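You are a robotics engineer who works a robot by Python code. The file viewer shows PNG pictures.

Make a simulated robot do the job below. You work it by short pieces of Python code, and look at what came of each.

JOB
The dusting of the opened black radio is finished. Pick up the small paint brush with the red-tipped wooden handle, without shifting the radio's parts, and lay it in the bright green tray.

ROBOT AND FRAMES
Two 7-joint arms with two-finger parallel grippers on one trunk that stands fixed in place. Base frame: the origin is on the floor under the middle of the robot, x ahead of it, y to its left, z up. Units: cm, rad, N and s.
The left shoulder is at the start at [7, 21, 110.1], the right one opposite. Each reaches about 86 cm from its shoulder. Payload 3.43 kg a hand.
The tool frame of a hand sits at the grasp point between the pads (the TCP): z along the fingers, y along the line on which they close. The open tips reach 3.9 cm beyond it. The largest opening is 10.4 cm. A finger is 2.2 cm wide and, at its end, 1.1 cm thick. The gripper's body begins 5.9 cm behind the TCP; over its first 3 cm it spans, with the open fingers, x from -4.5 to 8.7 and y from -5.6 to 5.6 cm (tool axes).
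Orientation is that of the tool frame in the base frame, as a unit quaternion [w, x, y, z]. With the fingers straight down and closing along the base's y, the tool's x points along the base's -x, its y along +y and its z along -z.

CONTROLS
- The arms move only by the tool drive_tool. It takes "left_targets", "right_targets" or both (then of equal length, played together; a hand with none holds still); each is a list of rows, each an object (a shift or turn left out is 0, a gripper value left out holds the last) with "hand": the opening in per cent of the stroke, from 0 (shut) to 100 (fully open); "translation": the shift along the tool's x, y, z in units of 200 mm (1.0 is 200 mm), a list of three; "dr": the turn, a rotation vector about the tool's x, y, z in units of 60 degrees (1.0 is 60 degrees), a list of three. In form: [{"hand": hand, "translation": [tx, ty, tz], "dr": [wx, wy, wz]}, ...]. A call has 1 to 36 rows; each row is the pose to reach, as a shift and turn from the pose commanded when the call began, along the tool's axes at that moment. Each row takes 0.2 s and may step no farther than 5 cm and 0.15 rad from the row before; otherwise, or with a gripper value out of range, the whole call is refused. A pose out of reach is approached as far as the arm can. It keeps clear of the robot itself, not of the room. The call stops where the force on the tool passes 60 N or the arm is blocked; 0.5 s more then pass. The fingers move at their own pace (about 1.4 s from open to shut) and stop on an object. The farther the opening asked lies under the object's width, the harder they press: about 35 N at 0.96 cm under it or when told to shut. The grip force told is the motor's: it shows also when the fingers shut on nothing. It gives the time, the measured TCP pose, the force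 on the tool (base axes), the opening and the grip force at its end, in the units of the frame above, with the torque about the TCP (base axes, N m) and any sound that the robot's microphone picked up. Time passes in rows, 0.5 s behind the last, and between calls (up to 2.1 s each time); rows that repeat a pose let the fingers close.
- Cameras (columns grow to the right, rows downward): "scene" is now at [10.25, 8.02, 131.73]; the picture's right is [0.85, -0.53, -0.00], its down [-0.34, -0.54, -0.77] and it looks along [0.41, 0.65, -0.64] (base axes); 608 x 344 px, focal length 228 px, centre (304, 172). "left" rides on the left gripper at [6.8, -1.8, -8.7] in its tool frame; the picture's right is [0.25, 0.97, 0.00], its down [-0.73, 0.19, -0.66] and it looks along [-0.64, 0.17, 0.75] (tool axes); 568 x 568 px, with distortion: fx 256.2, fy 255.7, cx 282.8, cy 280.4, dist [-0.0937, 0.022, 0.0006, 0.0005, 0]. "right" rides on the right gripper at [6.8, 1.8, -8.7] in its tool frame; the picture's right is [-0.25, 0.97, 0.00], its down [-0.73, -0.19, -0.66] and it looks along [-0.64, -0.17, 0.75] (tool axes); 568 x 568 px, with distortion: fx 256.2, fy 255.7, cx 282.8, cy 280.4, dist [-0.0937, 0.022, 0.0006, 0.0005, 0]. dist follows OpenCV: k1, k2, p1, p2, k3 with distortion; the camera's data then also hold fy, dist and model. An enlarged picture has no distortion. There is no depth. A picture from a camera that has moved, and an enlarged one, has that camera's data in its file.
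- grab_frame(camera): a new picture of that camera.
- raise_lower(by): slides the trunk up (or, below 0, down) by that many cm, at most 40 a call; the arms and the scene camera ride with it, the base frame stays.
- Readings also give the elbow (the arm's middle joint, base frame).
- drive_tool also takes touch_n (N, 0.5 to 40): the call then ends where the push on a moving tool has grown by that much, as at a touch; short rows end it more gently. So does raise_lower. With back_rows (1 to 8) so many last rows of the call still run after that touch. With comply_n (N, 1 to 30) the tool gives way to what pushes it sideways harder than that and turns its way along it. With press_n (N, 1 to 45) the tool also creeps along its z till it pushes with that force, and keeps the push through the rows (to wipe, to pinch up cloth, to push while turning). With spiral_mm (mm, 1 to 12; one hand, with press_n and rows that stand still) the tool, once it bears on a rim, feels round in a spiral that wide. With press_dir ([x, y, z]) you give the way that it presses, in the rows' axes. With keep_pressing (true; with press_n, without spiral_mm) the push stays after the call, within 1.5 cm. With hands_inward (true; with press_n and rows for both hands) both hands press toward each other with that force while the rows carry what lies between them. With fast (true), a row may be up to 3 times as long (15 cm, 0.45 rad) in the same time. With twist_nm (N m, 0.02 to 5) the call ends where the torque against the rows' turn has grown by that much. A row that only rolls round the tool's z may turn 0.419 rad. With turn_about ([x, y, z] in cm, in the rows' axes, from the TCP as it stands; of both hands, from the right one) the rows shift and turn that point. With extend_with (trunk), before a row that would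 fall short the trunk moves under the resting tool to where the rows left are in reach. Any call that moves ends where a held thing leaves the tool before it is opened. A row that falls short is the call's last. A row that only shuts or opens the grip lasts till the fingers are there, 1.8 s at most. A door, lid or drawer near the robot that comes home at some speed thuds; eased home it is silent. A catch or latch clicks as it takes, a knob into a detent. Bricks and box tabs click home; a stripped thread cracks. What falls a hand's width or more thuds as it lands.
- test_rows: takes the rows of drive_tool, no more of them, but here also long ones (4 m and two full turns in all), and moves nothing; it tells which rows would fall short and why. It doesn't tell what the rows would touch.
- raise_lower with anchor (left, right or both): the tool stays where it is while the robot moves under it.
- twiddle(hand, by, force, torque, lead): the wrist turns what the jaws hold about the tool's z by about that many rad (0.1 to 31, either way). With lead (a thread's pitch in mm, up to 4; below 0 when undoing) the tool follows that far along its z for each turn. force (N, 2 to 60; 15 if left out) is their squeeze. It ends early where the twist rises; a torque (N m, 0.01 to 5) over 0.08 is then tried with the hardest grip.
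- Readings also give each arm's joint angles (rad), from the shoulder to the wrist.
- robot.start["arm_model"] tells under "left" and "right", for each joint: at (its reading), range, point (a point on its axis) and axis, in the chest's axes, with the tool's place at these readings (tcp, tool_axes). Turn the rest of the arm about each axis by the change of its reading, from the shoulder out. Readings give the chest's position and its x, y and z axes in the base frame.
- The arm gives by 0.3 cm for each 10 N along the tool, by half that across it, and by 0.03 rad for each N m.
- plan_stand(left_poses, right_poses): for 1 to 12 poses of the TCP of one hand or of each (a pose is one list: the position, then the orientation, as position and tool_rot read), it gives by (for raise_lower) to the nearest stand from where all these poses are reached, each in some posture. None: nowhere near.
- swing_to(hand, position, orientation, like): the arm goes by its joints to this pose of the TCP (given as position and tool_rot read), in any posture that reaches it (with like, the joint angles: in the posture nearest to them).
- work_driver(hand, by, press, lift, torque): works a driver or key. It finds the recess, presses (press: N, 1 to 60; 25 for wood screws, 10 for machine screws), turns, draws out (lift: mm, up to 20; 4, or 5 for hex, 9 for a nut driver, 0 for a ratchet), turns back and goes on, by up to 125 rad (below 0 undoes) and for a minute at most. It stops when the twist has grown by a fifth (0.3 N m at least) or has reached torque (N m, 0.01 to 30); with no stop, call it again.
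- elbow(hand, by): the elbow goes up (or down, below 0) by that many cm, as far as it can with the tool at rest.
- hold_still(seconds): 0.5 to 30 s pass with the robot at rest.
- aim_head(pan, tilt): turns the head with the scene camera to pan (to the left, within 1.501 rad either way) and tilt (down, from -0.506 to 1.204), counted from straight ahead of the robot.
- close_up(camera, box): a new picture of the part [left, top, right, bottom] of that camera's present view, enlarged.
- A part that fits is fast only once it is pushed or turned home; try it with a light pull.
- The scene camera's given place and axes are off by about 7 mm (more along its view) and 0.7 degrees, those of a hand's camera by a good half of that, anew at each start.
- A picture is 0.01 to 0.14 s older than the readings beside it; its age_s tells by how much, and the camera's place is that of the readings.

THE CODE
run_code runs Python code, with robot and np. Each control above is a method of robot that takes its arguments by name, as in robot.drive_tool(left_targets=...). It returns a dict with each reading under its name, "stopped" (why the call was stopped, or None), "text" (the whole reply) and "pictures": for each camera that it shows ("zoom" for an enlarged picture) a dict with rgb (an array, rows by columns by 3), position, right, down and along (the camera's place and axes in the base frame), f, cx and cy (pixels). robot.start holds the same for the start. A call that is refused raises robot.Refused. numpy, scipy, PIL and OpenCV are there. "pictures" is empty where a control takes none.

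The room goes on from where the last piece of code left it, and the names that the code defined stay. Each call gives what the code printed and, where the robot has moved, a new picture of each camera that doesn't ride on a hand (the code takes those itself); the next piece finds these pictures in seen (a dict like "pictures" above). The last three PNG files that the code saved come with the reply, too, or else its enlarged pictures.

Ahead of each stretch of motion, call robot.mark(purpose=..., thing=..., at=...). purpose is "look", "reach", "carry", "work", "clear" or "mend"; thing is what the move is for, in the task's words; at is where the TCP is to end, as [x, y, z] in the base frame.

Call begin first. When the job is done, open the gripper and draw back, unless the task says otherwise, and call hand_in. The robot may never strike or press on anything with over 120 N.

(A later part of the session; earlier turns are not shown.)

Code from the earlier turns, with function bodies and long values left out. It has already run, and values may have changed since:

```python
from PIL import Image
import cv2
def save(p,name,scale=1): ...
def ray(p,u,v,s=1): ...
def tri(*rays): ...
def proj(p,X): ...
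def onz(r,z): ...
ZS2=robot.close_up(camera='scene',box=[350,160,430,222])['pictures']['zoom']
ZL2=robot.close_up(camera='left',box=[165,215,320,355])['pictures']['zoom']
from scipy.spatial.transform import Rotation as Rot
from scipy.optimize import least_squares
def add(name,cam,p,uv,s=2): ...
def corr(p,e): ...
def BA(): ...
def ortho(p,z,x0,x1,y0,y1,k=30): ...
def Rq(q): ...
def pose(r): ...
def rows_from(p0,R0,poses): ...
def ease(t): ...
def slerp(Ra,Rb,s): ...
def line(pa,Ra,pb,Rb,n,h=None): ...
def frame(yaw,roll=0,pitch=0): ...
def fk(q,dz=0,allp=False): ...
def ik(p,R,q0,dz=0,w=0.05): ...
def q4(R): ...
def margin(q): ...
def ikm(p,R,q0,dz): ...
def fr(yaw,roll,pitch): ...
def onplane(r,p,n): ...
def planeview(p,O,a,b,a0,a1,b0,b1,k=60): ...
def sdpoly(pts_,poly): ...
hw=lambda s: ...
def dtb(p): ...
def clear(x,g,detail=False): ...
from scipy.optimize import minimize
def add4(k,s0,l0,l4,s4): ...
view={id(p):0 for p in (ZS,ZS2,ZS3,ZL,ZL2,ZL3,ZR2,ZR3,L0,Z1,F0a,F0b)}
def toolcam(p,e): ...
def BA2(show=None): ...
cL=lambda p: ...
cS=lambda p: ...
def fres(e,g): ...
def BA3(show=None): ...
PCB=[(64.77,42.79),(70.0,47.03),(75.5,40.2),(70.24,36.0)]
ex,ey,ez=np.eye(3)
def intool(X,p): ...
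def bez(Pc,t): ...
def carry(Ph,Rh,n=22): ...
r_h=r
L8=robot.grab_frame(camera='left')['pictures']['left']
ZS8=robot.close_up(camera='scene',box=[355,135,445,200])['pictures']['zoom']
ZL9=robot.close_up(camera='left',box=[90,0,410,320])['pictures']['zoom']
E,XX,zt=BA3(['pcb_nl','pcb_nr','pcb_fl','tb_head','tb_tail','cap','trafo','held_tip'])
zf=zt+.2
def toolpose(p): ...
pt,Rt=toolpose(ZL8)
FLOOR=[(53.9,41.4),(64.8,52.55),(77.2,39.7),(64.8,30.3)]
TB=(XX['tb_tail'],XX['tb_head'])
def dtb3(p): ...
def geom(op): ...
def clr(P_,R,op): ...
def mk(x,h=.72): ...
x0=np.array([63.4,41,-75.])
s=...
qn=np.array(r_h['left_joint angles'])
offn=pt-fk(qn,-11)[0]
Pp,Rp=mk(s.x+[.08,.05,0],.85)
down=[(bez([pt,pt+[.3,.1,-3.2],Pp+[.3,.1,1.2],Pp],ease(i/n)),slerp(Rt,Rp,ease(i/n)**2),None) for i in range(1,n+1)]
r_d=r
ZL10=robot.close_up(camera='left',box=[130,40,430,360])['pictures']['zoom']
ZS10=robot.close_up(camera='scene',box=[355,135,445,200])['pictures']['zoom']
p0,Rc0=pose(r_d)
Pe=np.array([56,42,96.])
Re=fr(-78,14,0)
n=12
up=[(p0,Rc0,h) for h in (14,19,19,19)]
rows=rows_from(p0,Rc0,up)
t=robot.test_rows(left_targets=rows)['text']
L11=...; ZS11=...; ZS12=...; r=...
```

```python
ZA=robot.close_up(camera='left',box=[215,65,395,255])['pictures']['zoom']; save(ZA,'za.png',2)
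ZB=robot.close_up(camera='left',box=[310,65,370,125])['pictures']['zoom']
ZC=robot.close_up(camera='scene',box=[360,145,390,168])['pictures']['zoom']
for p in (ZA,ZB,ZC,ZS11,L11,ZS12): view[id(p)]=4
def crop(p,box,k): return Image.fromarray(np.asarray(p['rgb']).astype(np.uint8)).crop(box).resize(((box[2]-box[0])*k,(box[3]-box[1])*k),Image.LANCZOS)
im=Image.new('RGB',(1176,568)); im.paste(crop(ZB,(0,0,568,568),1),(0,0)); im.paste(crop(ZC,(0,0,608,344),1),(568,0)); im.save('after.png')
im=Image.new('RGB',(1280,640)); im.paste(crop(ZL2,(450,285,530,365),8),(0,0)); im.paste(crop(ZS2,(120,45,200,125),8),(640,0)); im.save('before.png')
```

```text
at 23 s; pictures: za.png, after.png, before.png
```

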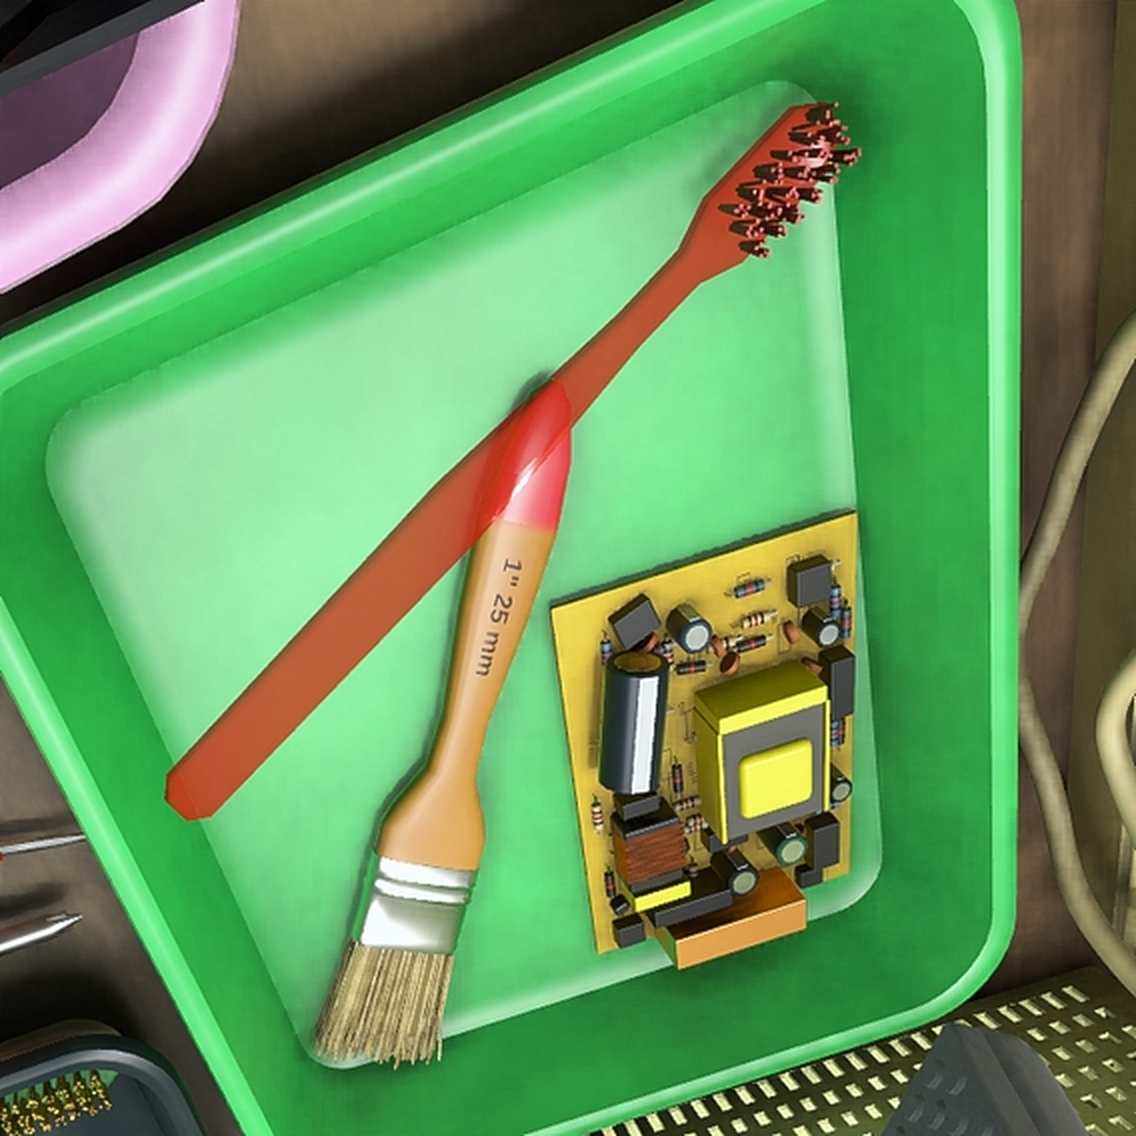

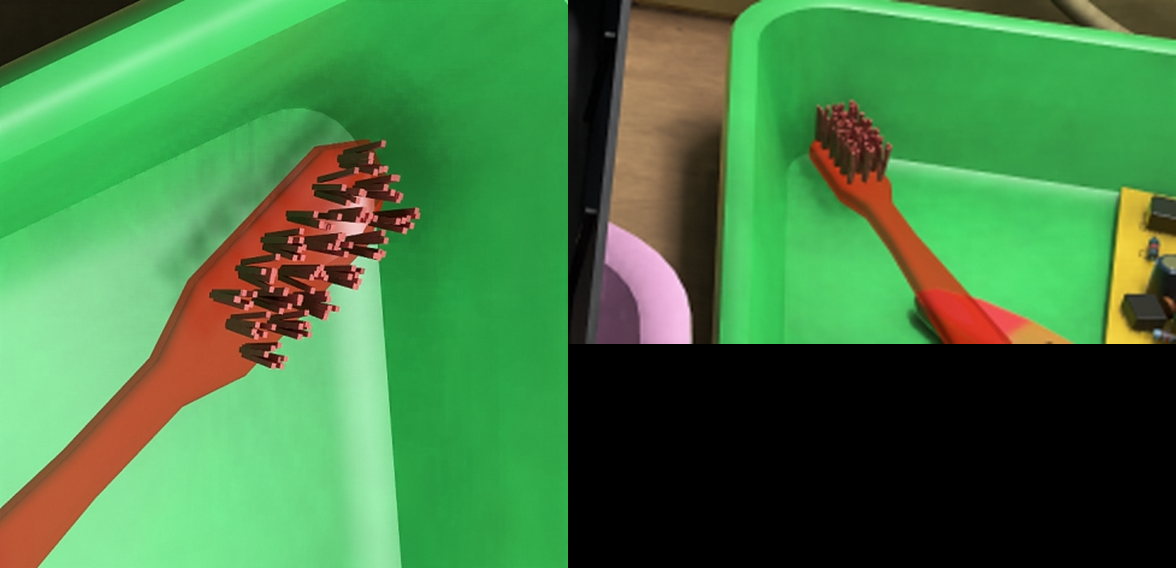

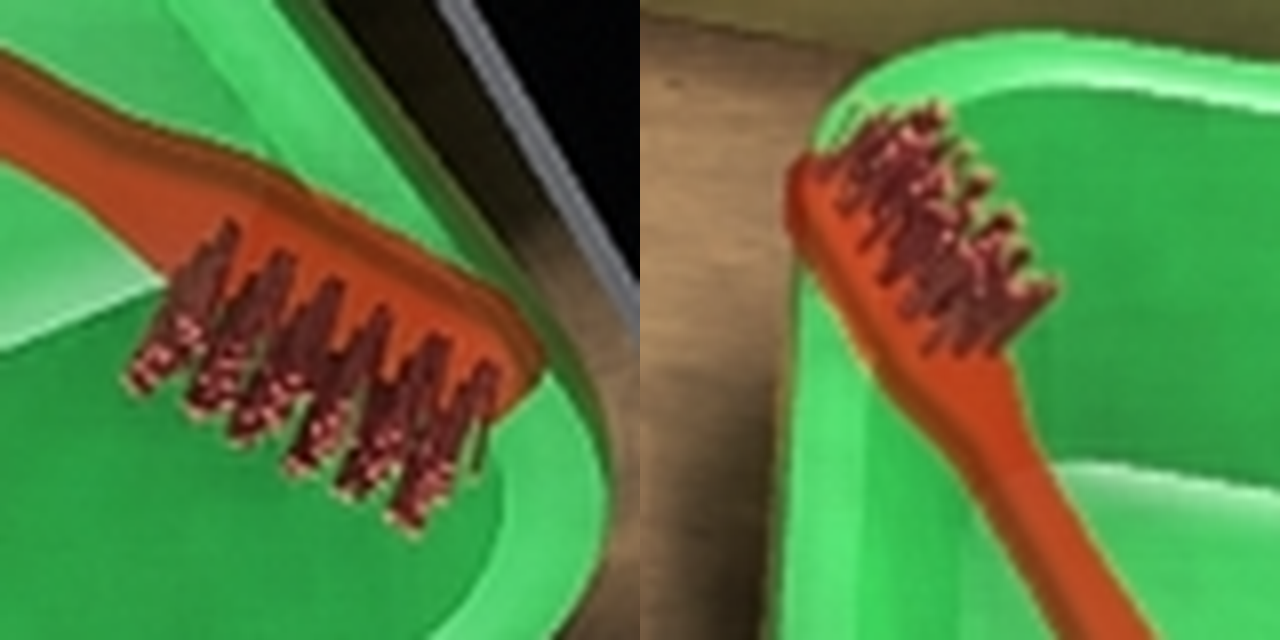

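```python
add('postD','S',ZS11,(119,248)); add('postA','S',ZS11,(43,561)); add('tester_tip','S',ZS11,(545,592))
add('postD','L',L11,(435,107)); add('postA','L',L11,(166,210)); add('wheel','L',L11,(341,42)); add('phil_tip','L',ZA,(80,917)); add('speck','L',L11,(350,286))
E,XX,zt=BA3(['tb_head','tb_tail'])
head=tri(ray(cL(ZB),340,142),ray(cS(ZC),822-568,138)); print('head',head)
neck=tri(ray(cL(ZB),168,382),ray(cS(ZC),877-568,213)); print('neck',neck)
def pn(c,a,b,s=1): n=np.cross(ray(c,*a,s)[1],ray(c,*b,s)[1]); return n/np.linalg.norm(n)
tail=onplane(ray(cL(ZA),186,798,2),cS(ZS11)['position'],pn(cS(ZS11),(349,256),(518,486),2)); print('tail',tail)
a0=XX['tb_head']-XX['tb_tail']; a1=head[0]-tail; print('len',np.linalg.norm(a0),np.linalg.norm(a1))
print('centre shift',(head[0]+tail-XX['tb_head']-XX['tb_tail'])/2,'head shift',np.linalg.norm(head[0]-XX['tb_head']))
a0/=np.linalg.norm(a0); a1/=np.linalg.norm(a1); print('axis turn',np.degrees(np.arccos(a0@a1)))
def bdir(n,a): d=np.cross(n,a); d/=np.linalg.norm(d); return d*np.sign(d[2])
def rollof(d,a): v=np.cross(a,ez); v/=np.linalg.norm(v); return np.degrees(np.arcsin(d@v))
f1=lambda x,y:(450+x/8,285+y/8); f2=lambda x,y:(120+(x-640)/8,45+y/8)
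B0=[bdir(pn(cL(ZL2),f1(*a),f1(*b)),a0) for a,b in (((230,222),(182,325)),((280,252),(235,360)),((487,362),(437,470)))]+[bdir(pn(cS(ZS2),f2(*a),f2(*b)),a0) for a,b in (((925,352),(985,285)),((1000,345),(1057,280)),((862,245),(910,185)))]
B1=[bdir(pn(cL(ZB),a,b),a1) for a,b in (((211,296),(250,298)),((263,238),(300,243)),((287,216),(325,220)))]+[bdir(pn(cS(ZC),(a[0]-568,a[1]),(b[0]-568,b[1])),a1) for a,b in (((851,181),(853,146)),((880,176),(889,145)),((819,140),(819,105)))]
print(np.array([rollof(d,a0) for d in B0]),np.array([rollof(d,a1) for d in B1]))
def FR(a,b): b=b/np.linalg.norm(b); return Rot.from_matrix(np.array([a,np.cross(b,a),b]).T)
for sl in (slice(0,3),slice(3,6),slice(0,6)): print('total turn',np.degrees((FR(a1,np.mean(B1[sl],0))*FR(a0,np.mean(B0[sl],0)).inv()).magnitude()))
for k,uv in {'post1':(668,152),'post2':(391,117),'post3':(409,577),'post4':(756,562),'screw':(912,529),'postB':(886,569)}.items(): print(k,onz(ray(cS(ZS12),*uv,2),XX[k][2])-XX[k])
for k,uv in {'pcb_nl':(552,608),'pcb_fl':(857,513),'pcb_nr':(599,954)}.items(): print(k,onz(ray(cL(ZA),*uv,2),XX[k][2])-XX[k])
```

```text
sig [-0.39 -0.17 -0.83  0.21 -0.56 -1.53  0.58 -0.43  0.49  0.55  0.96 -0.34
 -0.42 -1.52 -0.24  1.49 -1.13  0.  ] table 73.89827334246995 0.13340115544476522 finger [1.07 0.11 3.86 2.7 ] rms 0.491033820044377
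tb_head [62.32 52.97 77.99] [0.22 0.13 0.25]
tb_tail [58.88 37.13 74.74] [0.1  0.08 0.15]
head (array([64.45, 51.64, 74.9 ]), [array([ 0.08, -0.07,  0.03]), array([-0.08,  0.07, -0.03])])
neck (array([63.8 , 48.92, 74.69]), [array([-0.03,  0.02, -0.01]), array([ 0.03, -0.02,  0.01])])
tail [58.52 36.7  75.75]
len 16.528305075098487 16.094907940945046
centre shift [ 0.88 -0.88 -1.04] head shift 3.9818072103042343
axis turn 17.149232460911875
[39.78 30.51 41.4  22.32 21.07 18.29] [ -5.35  -1.68  -1.94  -8.03   3.64 -10.48]
total turn 44.214705143954596
total turn 31.238145177733845
total turn 37.55986898675199
post1 [-0.   -0.01  0.  ]
post2 [0.04 0.04 0.  ]
post3 [ 0.01 -0.    0.  ]
post4 [-0.01 -0.    0.  ]
screw [0.01 0.01 0.  ]
postB [-0.01  0.    0.  ]
pcb_nl [-0.14 -0.09  0.  ]
pcb_fl [-0.14 -0.08  0.  ]
pcb_nr [-0.12 -0.12  0.  ]
at 23 s; pictures: none, as the robot has not moved
```

```python
ZC2=robot.close_up(camera='scene',box=[355,140,415,190])['pictures']['zoom']; view[id(ZC2)]=4
ZD=robot.close_up(camera='left',box=[220,150,290,215])['pictures']['zoom']; view[id(ZD)]=4
R1=robot.grab_frame(camera='right')['pictures']['right']
ZR4=robot.close_up(camera='right',box=[450,280,568,400])['pictures']['zoom']
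def tile(p,c,X,half,k):
    uv=proj(c(p),X); b=(int(uv[0]-half),int(uv[1]-half)); print(b,k); return crop(p,(b[0],b[1],b[0]+2*half,b[1]+2*half),k)
Xh=XX['tb_head']-a0*2+[.3,0,.3]
im=Image.new('RGB',(1280,1280))
for i,(p,c) in enumerate(((ZL9,cL),(ZL2,cL),(ZS2,cS),(ZS8,cS))): im.paste(tile(p,c,Xh,40,8),(640*(i%2),640*(i//2)))
im.save('before.png')
im=Image.new('RGB',(1280,1280)); im.paste(tile(L8,cL,Xh,40,8),(0,0)); im.paste(tile(ZC2,cS,head[0]-a1*2,40,8),(640,0)); im.paste(crop(ZD,(0,0,568,568),1),(0,640)); im.paste(crop(ZR4,(0,0,568,568),1),(640,640)); im.save('after.png')
```

```text
(451, -64) 8
(441, 281) 8
(118, 42) 8
(101, 37) 8
(326, -55) 8
(185, 79) 8
at 23 s; pictures: before.png, after.png
```

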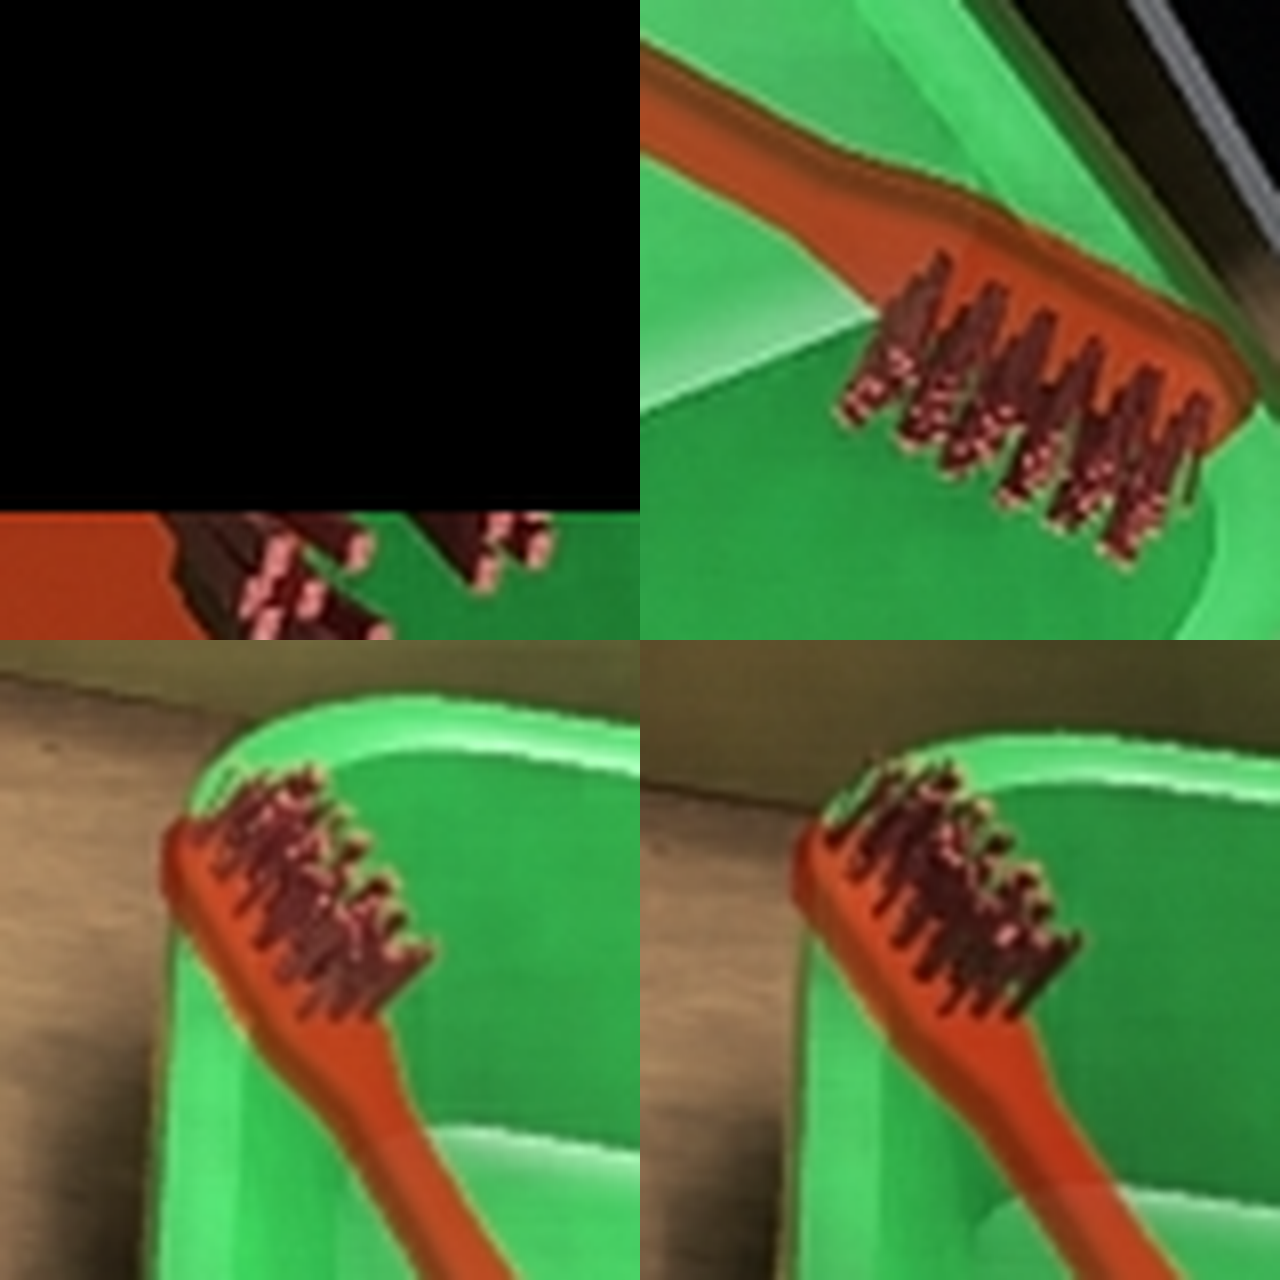

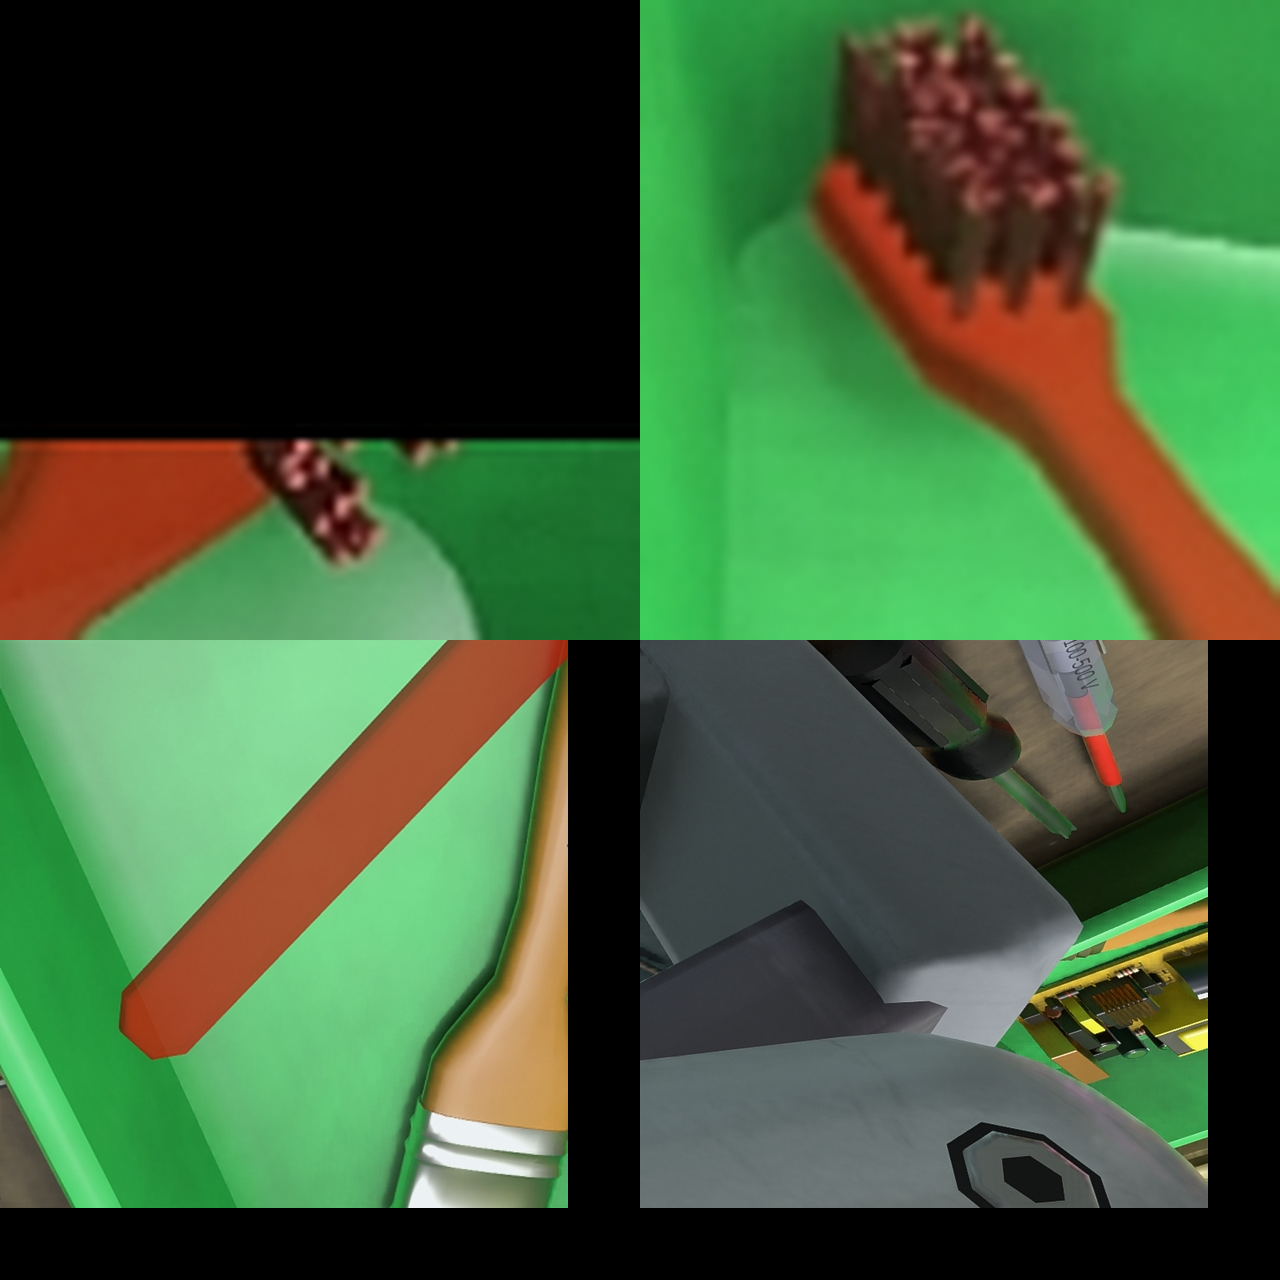

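```python
def axisfit(views,a,b):
    # centre line of the red handle in each view -> planes -> 3D line
    ns=[]
    for c,rngs in views:
        im=np.asarray(c['rgb']).astype(np.float32); red=im[...,0]-im[...,1]; A,B=proj(c,a),proj(c,b); d=(B-A)/np.linalg.norm(B-A); nn=np.array([-d[1],d[0]]); D=[]
        for t in rngs:
            X=a+(b-a)*t; m=proj(c,X); sc=c['f']/((X-c['position'])@c['along']); k=np.linspace(-1.1,1.1,221)*sc
            uv=(m+k[:,None]*nn).astype(np.float32); v=cv2.remap(red,uv[None,:,0],uv[None,:,1],cv2.INTER_LINEAR)[0]>10
            if v[0] or v[-1] or not v.any(): continue
            D.append(ray(c,*(m+nn*(k[v].min()+k[v].max())/2))[1])
        n=np.linalg.svd(np.array(D))[2][-1]; ns.append(n); print(len(D),end=' ')
    d=np.linalg.svd(np.array(ns))[2][-1]; return d*np.sign(d[1])
tt=np.linspace(.12,.78,30)
A0=axisfit([(cL(ZL2),tt),(cL(ZL9),tt),(cS(ZS2),tt),(cS(ZS8),tt)],XX['tb_tail'],XX['tb_head'])
t2=np.r_[np.linspace(.1,.25,10),np.linspace(.72,.81,10)]
A1=axisfit([(cL(ZA),t2),(cS(ZS11),t2),(cS(ZC2),t2)],tail,head[0])
print(A0,A1,np.degrees(np.arccos(A0@A1)))
T_=lambda o,f,d:{k:(o[0]+(v[0]-f[0])/8,o[1]+(v[1]-f[1])/8) for k,v in d.items()}
V=[(0,cL(ZL2),T_((441,281),(640,0),dict(b1=(940,255),t1=(897,358),t2=(878,388),t3=(852,415),b6=(1198,393))),.7),
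(0,cS(ZS2),T_((118,42),(0,640),dict(b1=(302,1020),b2=(335,1020),b3=(370,1020),t1=(368,945),t2=(402,948),t3=(432,945),b6=(200,838))),.7),
(0,cS(ZS8),T_((101,37),(640,640),dict(b1=(942,1015),b2=(976,1017),b3=(1010,1018),t1=(1007,933),t2=(1043,938),t3=(1076,937),b6=(832,842))),.7),
(0,cL(L8),T_((326,-55),(0,0),dict(t2=(303,462),t3=(350,530),b3=(250,455))),1.5),
(1,cS(ZC2),T_((185,79),(640,0),dict(b1=(962,316),b2=(1016,310),b3=(1072,305),t1=(980,190),t2=(1040,188),t3=(1098,180),b6=(845,158))),.7),
(1,cL(ZB),dict(b1=(211,296),b2=(227,323),b3=(242,351),t1=(246,298),t2=(260,329),t3=(276,359),b6=(339,161)),2)]
C=[XX['tb_head']-A0*2.3,head[0]-A1*2.1]
def Rr(a,ro): v=np.cross(ez,a); v/=np.linalg.norm(v); return Rot.from_matrix(np.array([a,v,np.cross(a,v)]).T)*Rot.from_rotvec([ro,0,0])
def rs_(x):
    w,h,L=x[2:5]; M=dict(b1=[0,w,0],b2=[0,0,0],b3=[0,-w,0],b6=[L,w,0])
    for i,k in enumerate(('t1','t2','t3')): M[k]=np.array([0,w*(1-i),h])+x[5+3*i:8+3*i]
    r=list(x[5:]/.05)
    for st,c,d,sg in V:
        R=Rr([A0,A1][st],x[st]); e=np.array([proj(c,C[st]+R.apply(M[k]))-v for k,v in d.items()]); r+=list((e-e.mean(0)).ravel()/sg)
    return r
so=least_squares(rs_,np.r_[.3,0,.35,1,2,np.zeros(9)]); sd=np.sqrt(np.diag(np.linalg.inv(so.jac.T@so.jac)))
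print('roll',np.degrees(so.x[:2]),np.degrees(sd[:2]),so.x[2:5],np.sqrt(np.mean(so.fun**2)))
Ra,Rb=Rr(A0,so.x[0]),Rr(A1,so.x[1])
print('total',np.degrees((Rb*Ra.inv()).magnitude()),'rotvec',np.degrees((Rb*Ra.inv()).as_rotvec()),'up-axis',np.degrees(np.arccos(Ra.apply(ez)@Rb.apply(ez))))
```

```text
30 30 30 30 20 20 20 [0.21 0.96 0.21] [ 0.4   0.92 -0.08] 19.61089399767561
roll [19.79 -1.25] [2.14 1.66] [0.36 0.9  1.91] 0.39143045041970237
total 29.21214727620013 rotvec [-21.92 -15.1  -12.04] up-axis 25.87351035115587
at 23 s; pictures: none, as the robot has not moved
```

```python
# outer edge of the tray's left rim, from the present hand view and scene view
n1=pn(cL(L11),(430,221),(690,109),2); o1=cL(L11)['position']
for uv in ((242,160),(234,380)): print('rim outer',onplane(ray(cS(ZS11),*uv,2),o1,n1))
n2=pn(cL(L8),(60,103),(270,12),1.5); o2=cL(L8)['position']
for uv in ((242,200),(234,380)): print('rim outer before',onplane(ray(cS(ZS8),*uv,2),o2,n2))
ZE=robot.close_up(camera='left',box=[170,0,420,280])['pictures']['zoom']; view[id(ZE)]=4
Image.fromarray(ortho(cL(ZE),77.5,50,72,34,58,45)).save('o1.png')
mid=(tail+head[0])/2-[0,0,.1]
v1=np.cross(ez,A1); v1/=np.linalg.norm(v1)
Image.fromarray(np.vstack([planeview(c,mid,A1,v1,-9,9,-2,2) for c in (cL(ZA),cS(ZS11),cS(ZC2))])).save('bv.png')
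qn=np.array(r_d['left_joint angles']); offn=pose(r_d)[0]-fk(qn,-11)[0]
for name,T,yaw in (('grasp',np.array([60.2,40.9,75.5]),-113),('place',np.array([59.4,41.5,75.7]),-96)):
  for pitch in (-16,-12,-8,-4,0,5,10):
    for roll in range(-15,26,1):
        R=fr(yaw,roll,pitch); q,e=ikm(T-R.apply(ez)*1.75-offn,R,qn,-11)
        if e<.05 and margin(q)>.02: break
    print(name,pitch,roll)
```

```text
rim outer [67.93 57.67 71.94]
rim outer [63.28 51.92 67.62]
rim outer before [60.16 50.6  77.19]
rim outer before [53.07 43.43 77.85]
grasp -16 8
grasp -12 7
grasp -8 6
grasp -4 5
grasp 0 4
grasp 5 3
grasp 10 2
place -16 2
place -12 2
place -8 2
place -4 2
place 0 2
place 5 3
place 10 4
at 23 s; pictures: o1.png, bv.png
```

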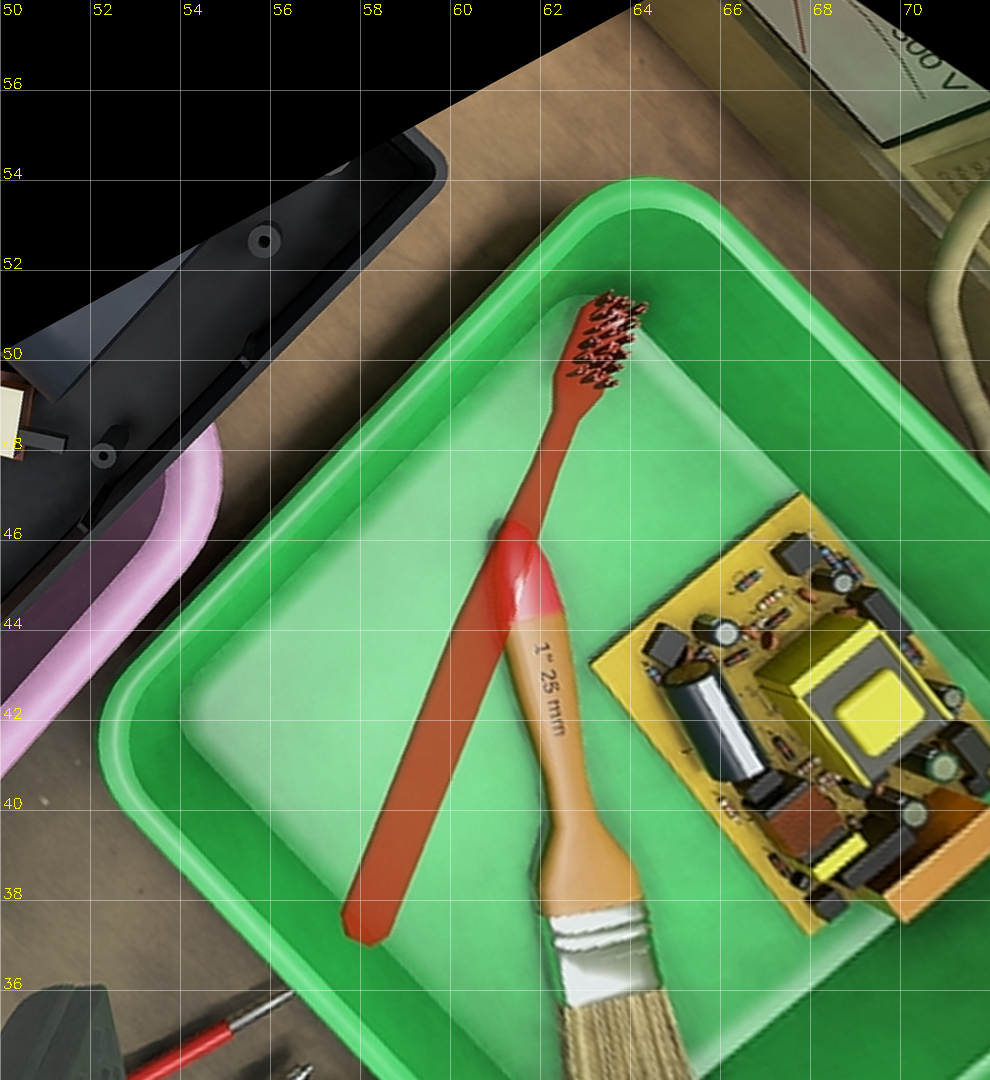

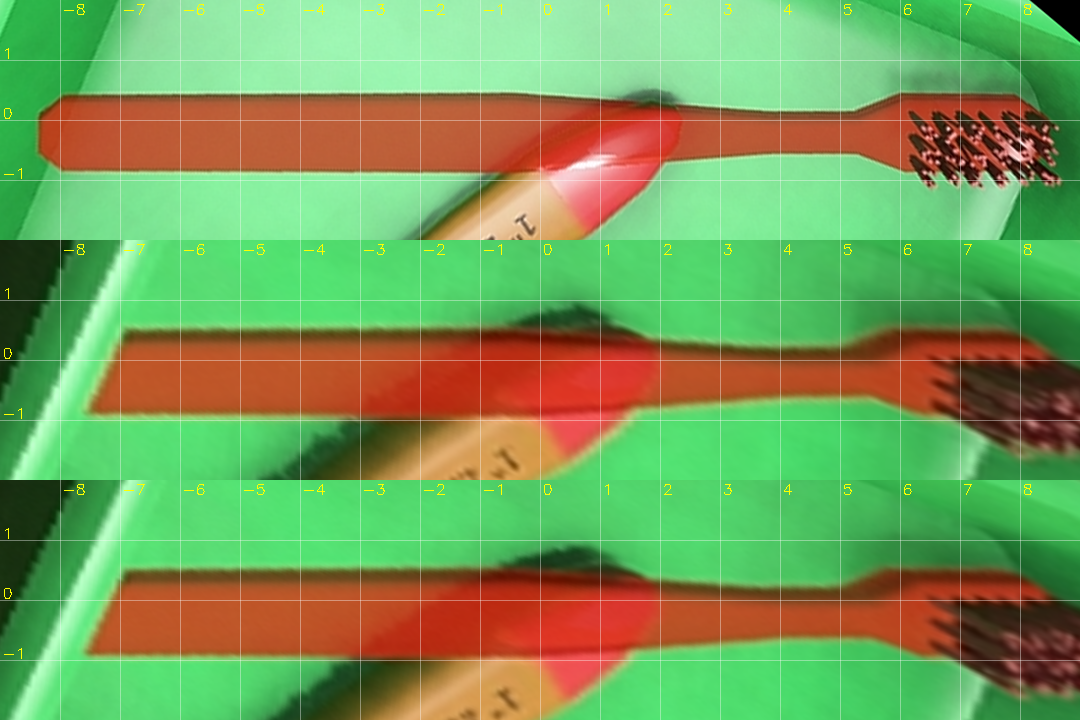

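```python
Ct=mid-v1*.21; Gt=Ct-A1*4.1
yaw1=np.degrees(np.arctan2(-A1[1],-A1[0])); Rt1=fr(yaw1,6,np.degrees(np.arcsin(A1[2]))); Pt1=Gt-Rt1.apply(ez)*1.75
print(yaw1,Gt,Pt1,Rt1.apply(ex),A1)
p0,Rc0=toolpose(ZA); print(p0,pose(r)[0])
n=14
path=[(bez([p0,p0+[2.5,-.8,-4],Pt1-Rt1.apply(ez)*6,Pt1],ease(i/n)),slerp(Rc0,Rt1,ease(min(1,i/(n-3)))),float(np.interp(i,[0,7],[100,24]))) for i in range(1,n+1)]
HB=np.array([[x,y,z] for x in(5,8.7) for y in(-3.8,0) for z in(-7.5,-11)]+[[x,y,z] for x in(-2.6,2.6) for y in(-5.6,5.6) for z in(-5.9,-9)])
def radio_gap(p,R):
    W=R.apply(HB)+p; return np.maximum((W[:,0]-W[:,1]-5.6)/1.414,W[:,2]-83.7).min()
gap=min(radio_gap(p,R) for p,R,_ in path); print('gap',gap)
rows=rows_from(p0,Rc0,path); t=robot.test_rows(left_targets=rows)['text']; print(t)
if 'every row' in t and gap>1.5:
    robot.mark(purpose='mend',thing='toothbrush that slid off the green tray\'s rim',at=[float(a) for a in Pt1])
    r=robot.drive_tool(left_targets=rows); print(r['text'])
    ZL13=robot.close_up(camera='left',box=[130,0,460,360])['pictures']['zoom']; save(ZL13,'zl13.png',2)
    ZS13=robot.close_up(camera='scene',box=[355,135,445,200])['pictures']['zoom']; save(ZS13,'zs13.png',2)
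    Image.fromarray(planeview(toolcam(ZL13,E['L']),np.array([0,0,1.75]),-ex,ey,-14,6,-4,4,55)).save('bv.png')
```

```text
-113.34387161980673 [60.06 40.34 75.54] [59.94 40.53 77.28] [ 0.4   0.91 -0.08] [ 0.4   0.92 -0.08]
[56.09 41.77 95.76] [56.21 41.92 95.92]
gap 2.053850792511938
every row is in reach
clock: 25.7
left_position: [60.02, 40.54, 77.32]
left_tool_rot: [0.064, 0.834, 0.548, -0.004]
left_ft_force: [-0.3, -0.3, -0.1]
left_ft_torque: [0.0, 0.03, 0.01]
left_opening: 2.52
left_grasp_force: 0.0
left_joint angles: [-1.033, 2.527, 0.452, 1.218, -0.794, 0.712, 0.26]
left_elbow: [33.72, 40.08, 112.14]
right_position: [30.66, 3.34, 88.23]
right_tool_rot: [-0.001, -0.001, 1.0, 0.0]
right_ft_force: [0.1, 0.4, 0.7]
right_ft_torque: [0.0, -0.01, 0.01]
right_opening: 10.38
right_grasp_force: 0.0
right_joint angles: [2.04, 0.024, -1.354, 2.196, -1.459, 0.504, -2.463]
right_elbow: [38.8, -19.01, 115.64]
left joints allow a turn about the tool's z of: [3.316, -2.967]
trunk travel left (down, up): [-48.6, 45.4]
chest position: [0.43, 0.25, 98.95]
chest axes: [[1.0, 0.0, -0.004], [0.0, 1.0, -0.0018], [0.004, 0.0018, 1.0]]
head pan, tilt: [1.012, 0.691]
at 26 s; pictures: scene, zl13.png, zs13.png, bv.png
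```

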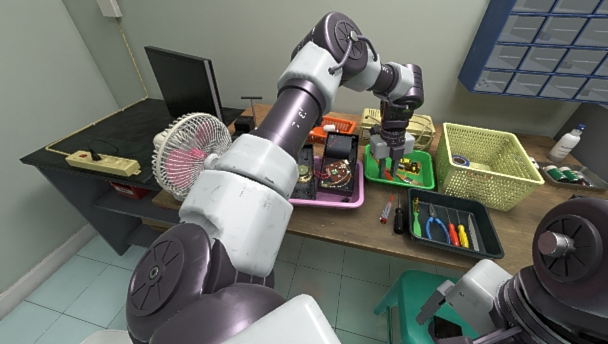

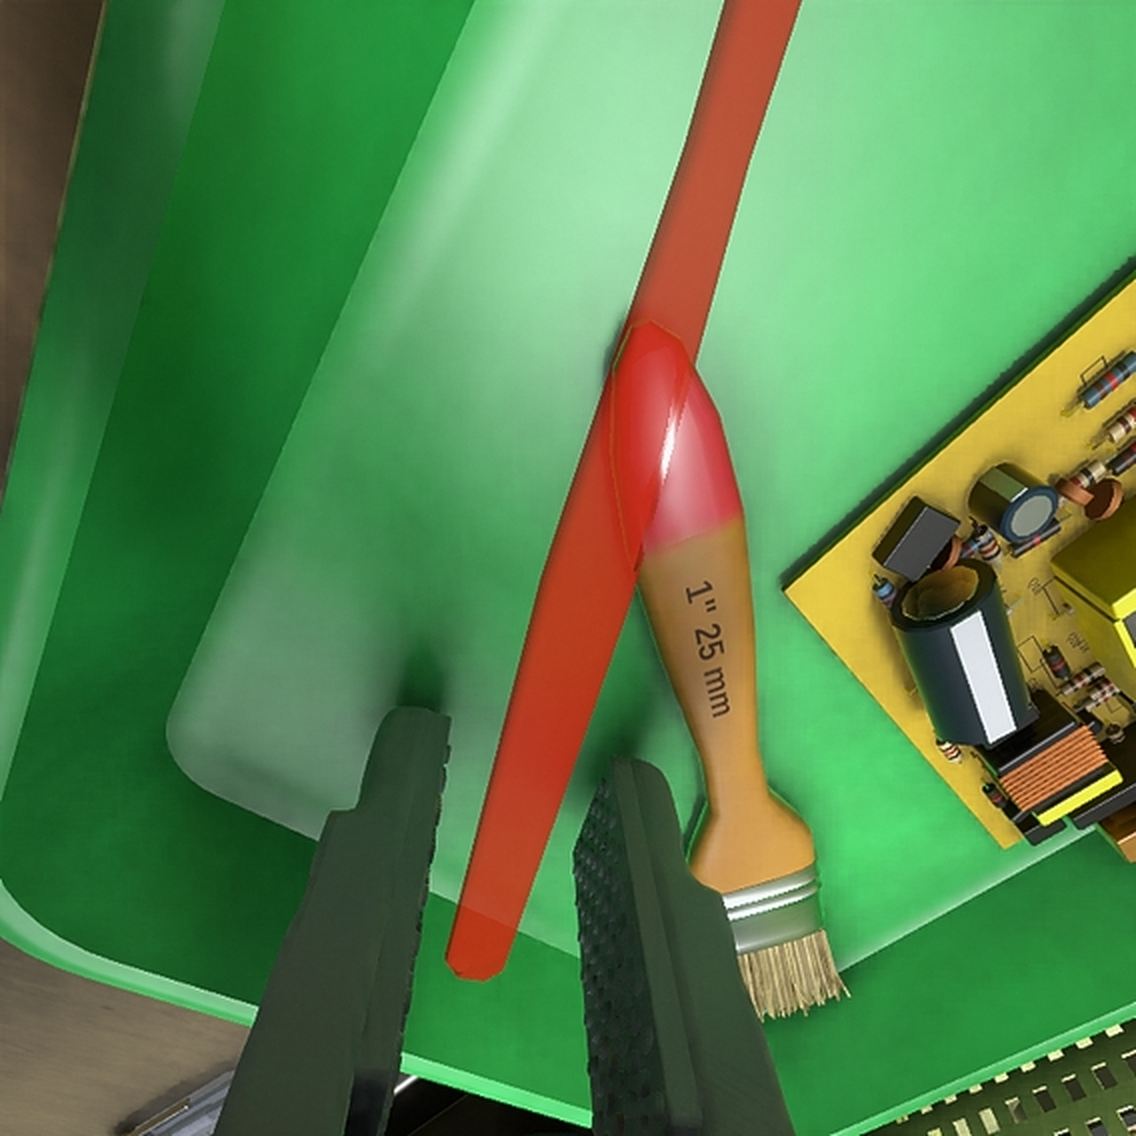

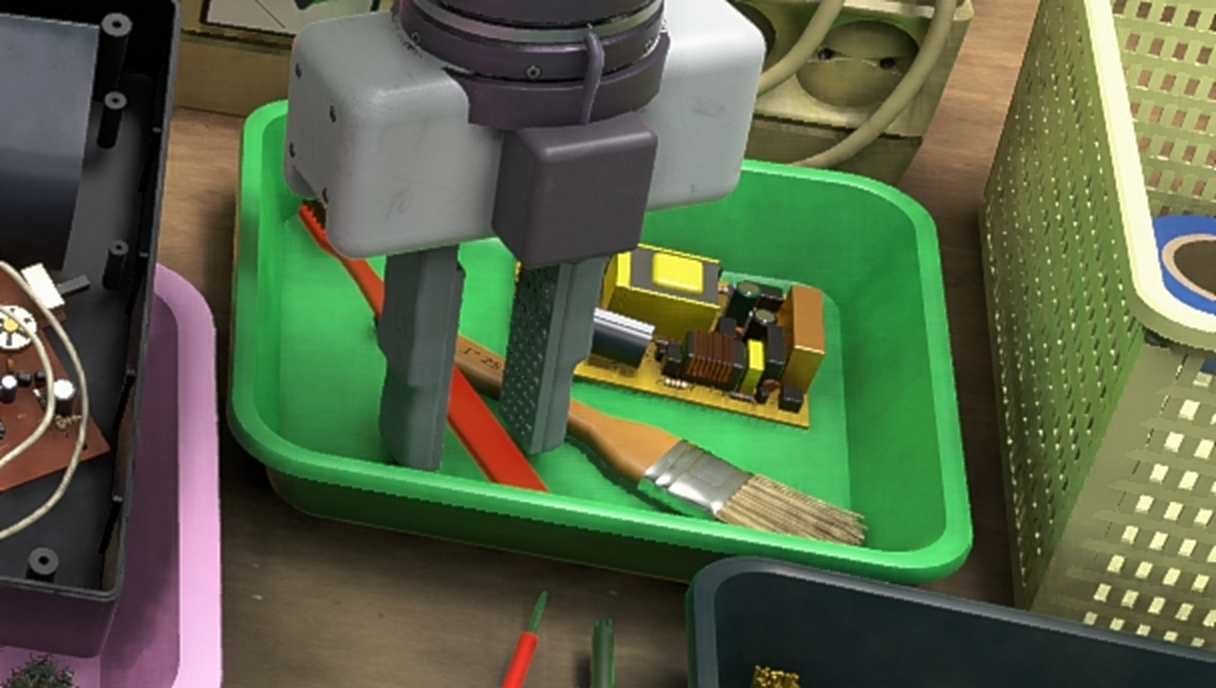

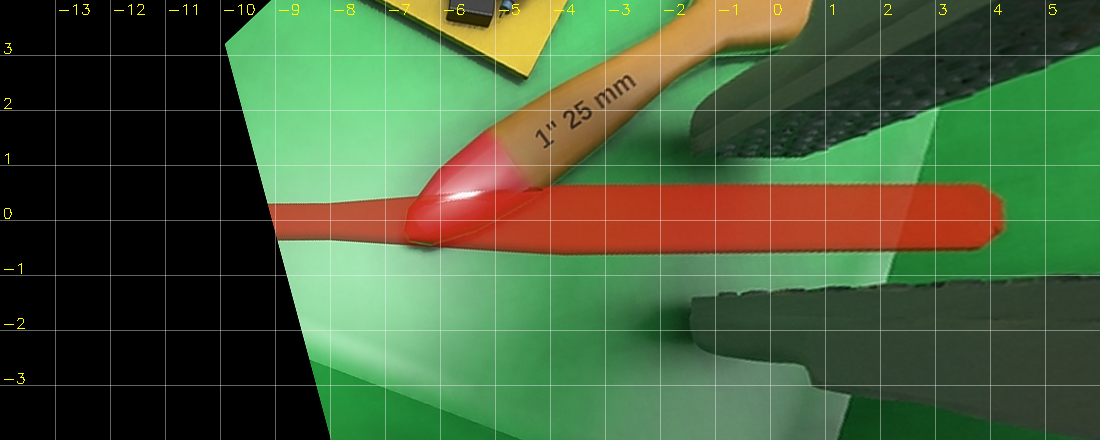

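```python
p0,Rc0=Pt1,Rt1
Rt2=fr(-94,5,13.7); tailT=np.array([59.5,36.7,74.5]); Pt2=tailT-Rt2.apply([-3.9,0,1.75]); Ph2=Pt2+[0,0,.9]
path=[(p0,Rc0,h) for h in (19,14,7,7,7)]; n=12
pit0=np.degrees(np.arcsin(A1[2]))
for i in range(1,n+1):
    t=ease(i/n); sp=ease(np.clip((t-.03)/.6,0,1)); sy=ease(np.clip((t-.35)/.65,0,1))
    p=bez([p0,p0+[0,0,2.8],Ph2+[0,0,1.6],Ph2],t); R=fr(yaw1+(-94-yaw1)*sy,6-sy,pit0+(13.7-pit0)*sp)
    path.append((p,R,None)); print(p,'tail',p+R.apply([-4.2,0,1.75]),'head',p+R.apply([12.3,0,1.75]),round(radio_gap(p,R),1))
rows=rows_from(p0,Rc0,path); t=robot.test_rows(left_targets=rows+rows_from(p0,Rc0,[(Pt2,Rt2,None)]))['text']; print(t)
if 'every row' in t:
    robot.mark(purpose='mend',thing='toothbrush back onto the green tray\'s rim',at=[float(a) for a in Pt2])
    r=robot.drive_tool(left_targets=rows); print(r['text'],Ph2)
    L14=robot.grab_frame(camera='left')['pictures']['left']; save(L14,'l14.png',2)
    ZS14=robot.close_up(camera='scene',box=[355,135,445,200])['pictures']['zoom']; save(ZS14,'zs14.png',2)
```

```text
[59.94 40.53 77.44] tail [58.37 36.5  76.03] head [65.01 51.55 74.76] 2.2
[59.94 40.53 77.85] tail [58.36 36.5  76.42] head [65.   51.56 75.22] 2.2
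[59.91 40.5  78.36] tail [58.37 36.52 76.79] head [64.97 51.63 76.11] 2.2
[59.87 40.46 78.84] tail [58.4  36.57 76.99] head [64.9  51.73 77.41] 2.4
[59.8  40.39 79.17] tail [58.45 36.65 76.95] head [64.74 51.79 78.87] 3.3
[59.73 40.31 79.3 ] tail [58.64 36.69 76.76] head [64.04 51.93 80.03] 3.5
[59.65 40.23 79.22] tail [58.89 36.63 76.54] head [62.93 52.15 80.43] 3.8
[59.58 40.16 78.99] tail [59.14 36.51 76.31] head [61.78 52.32 80.2 ] 4.0
[59.54 40.11 78.67] tail [59.34 36.44 75.99] head [60.9  52.4  79.88] 3.9
[59.51 40.09 78.35] tail [59.45 36.42 75.67] head [60.42 52.42 79.56] 3.6
[59.51 40.08 78.11] tail [59.48 36.41 75.42] head [60.28 52.42 79.32] 3.4
[59.51 40.08 78.01] tail [59.49 36.41 75.33] head [60.26 52.42 79.22] 3.3
every row is in reach
clock: 30.1
left_position: [59.42, 40.12, 78.22]
left_tool_rot: [-0.052, 0.721, 0.682, 0.116]
left_ft_force: [-0.3, -0.3, 0.1]
left_ft_torque: [-0.01, 0.0, -0.05]
left_opening: 1.25
left_grasp_force: 15.6
left_joint angles: [-1.065, 2.562, 0.675, 1.349, -1.15, 0.29, 0.628]
left_elbow: [34.98, 38.92, 112.04]
right_position: [30.67, 3.33, 88.23]
right_tool_rot: [-0.001, -0.001, 1.0, 0.0]
right_ft_force: [-0.3, 0.4, -0.4]
right_ft_torque: [0.01, -0.02, -0.04]
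right_opening: 10.38
right_grasp_force: 0.0
right_joint angles: [2.039, 0.023, -1.356, 2.196, -1.457, 0.503, -2.461]
right_elbow: [38.6, -18.75, 115.9]
left joints allow a turn about the tool's z of: [3.491, -2.443]
trunk travel left (down, up): [-48.6, 45.4]
chest position: [0.42, 0.14, 99.16]
chest axes: [[1.0, 0.0, -0.0041], [0.0, 1.0, -0.0016], [0.0041, 0.0016, 1.0]]
head pan, tilt: [1.012, 0.691] [59.51 40.08 78.01]
at 30 s; pictures: scene, l14.png, zs14.png
```

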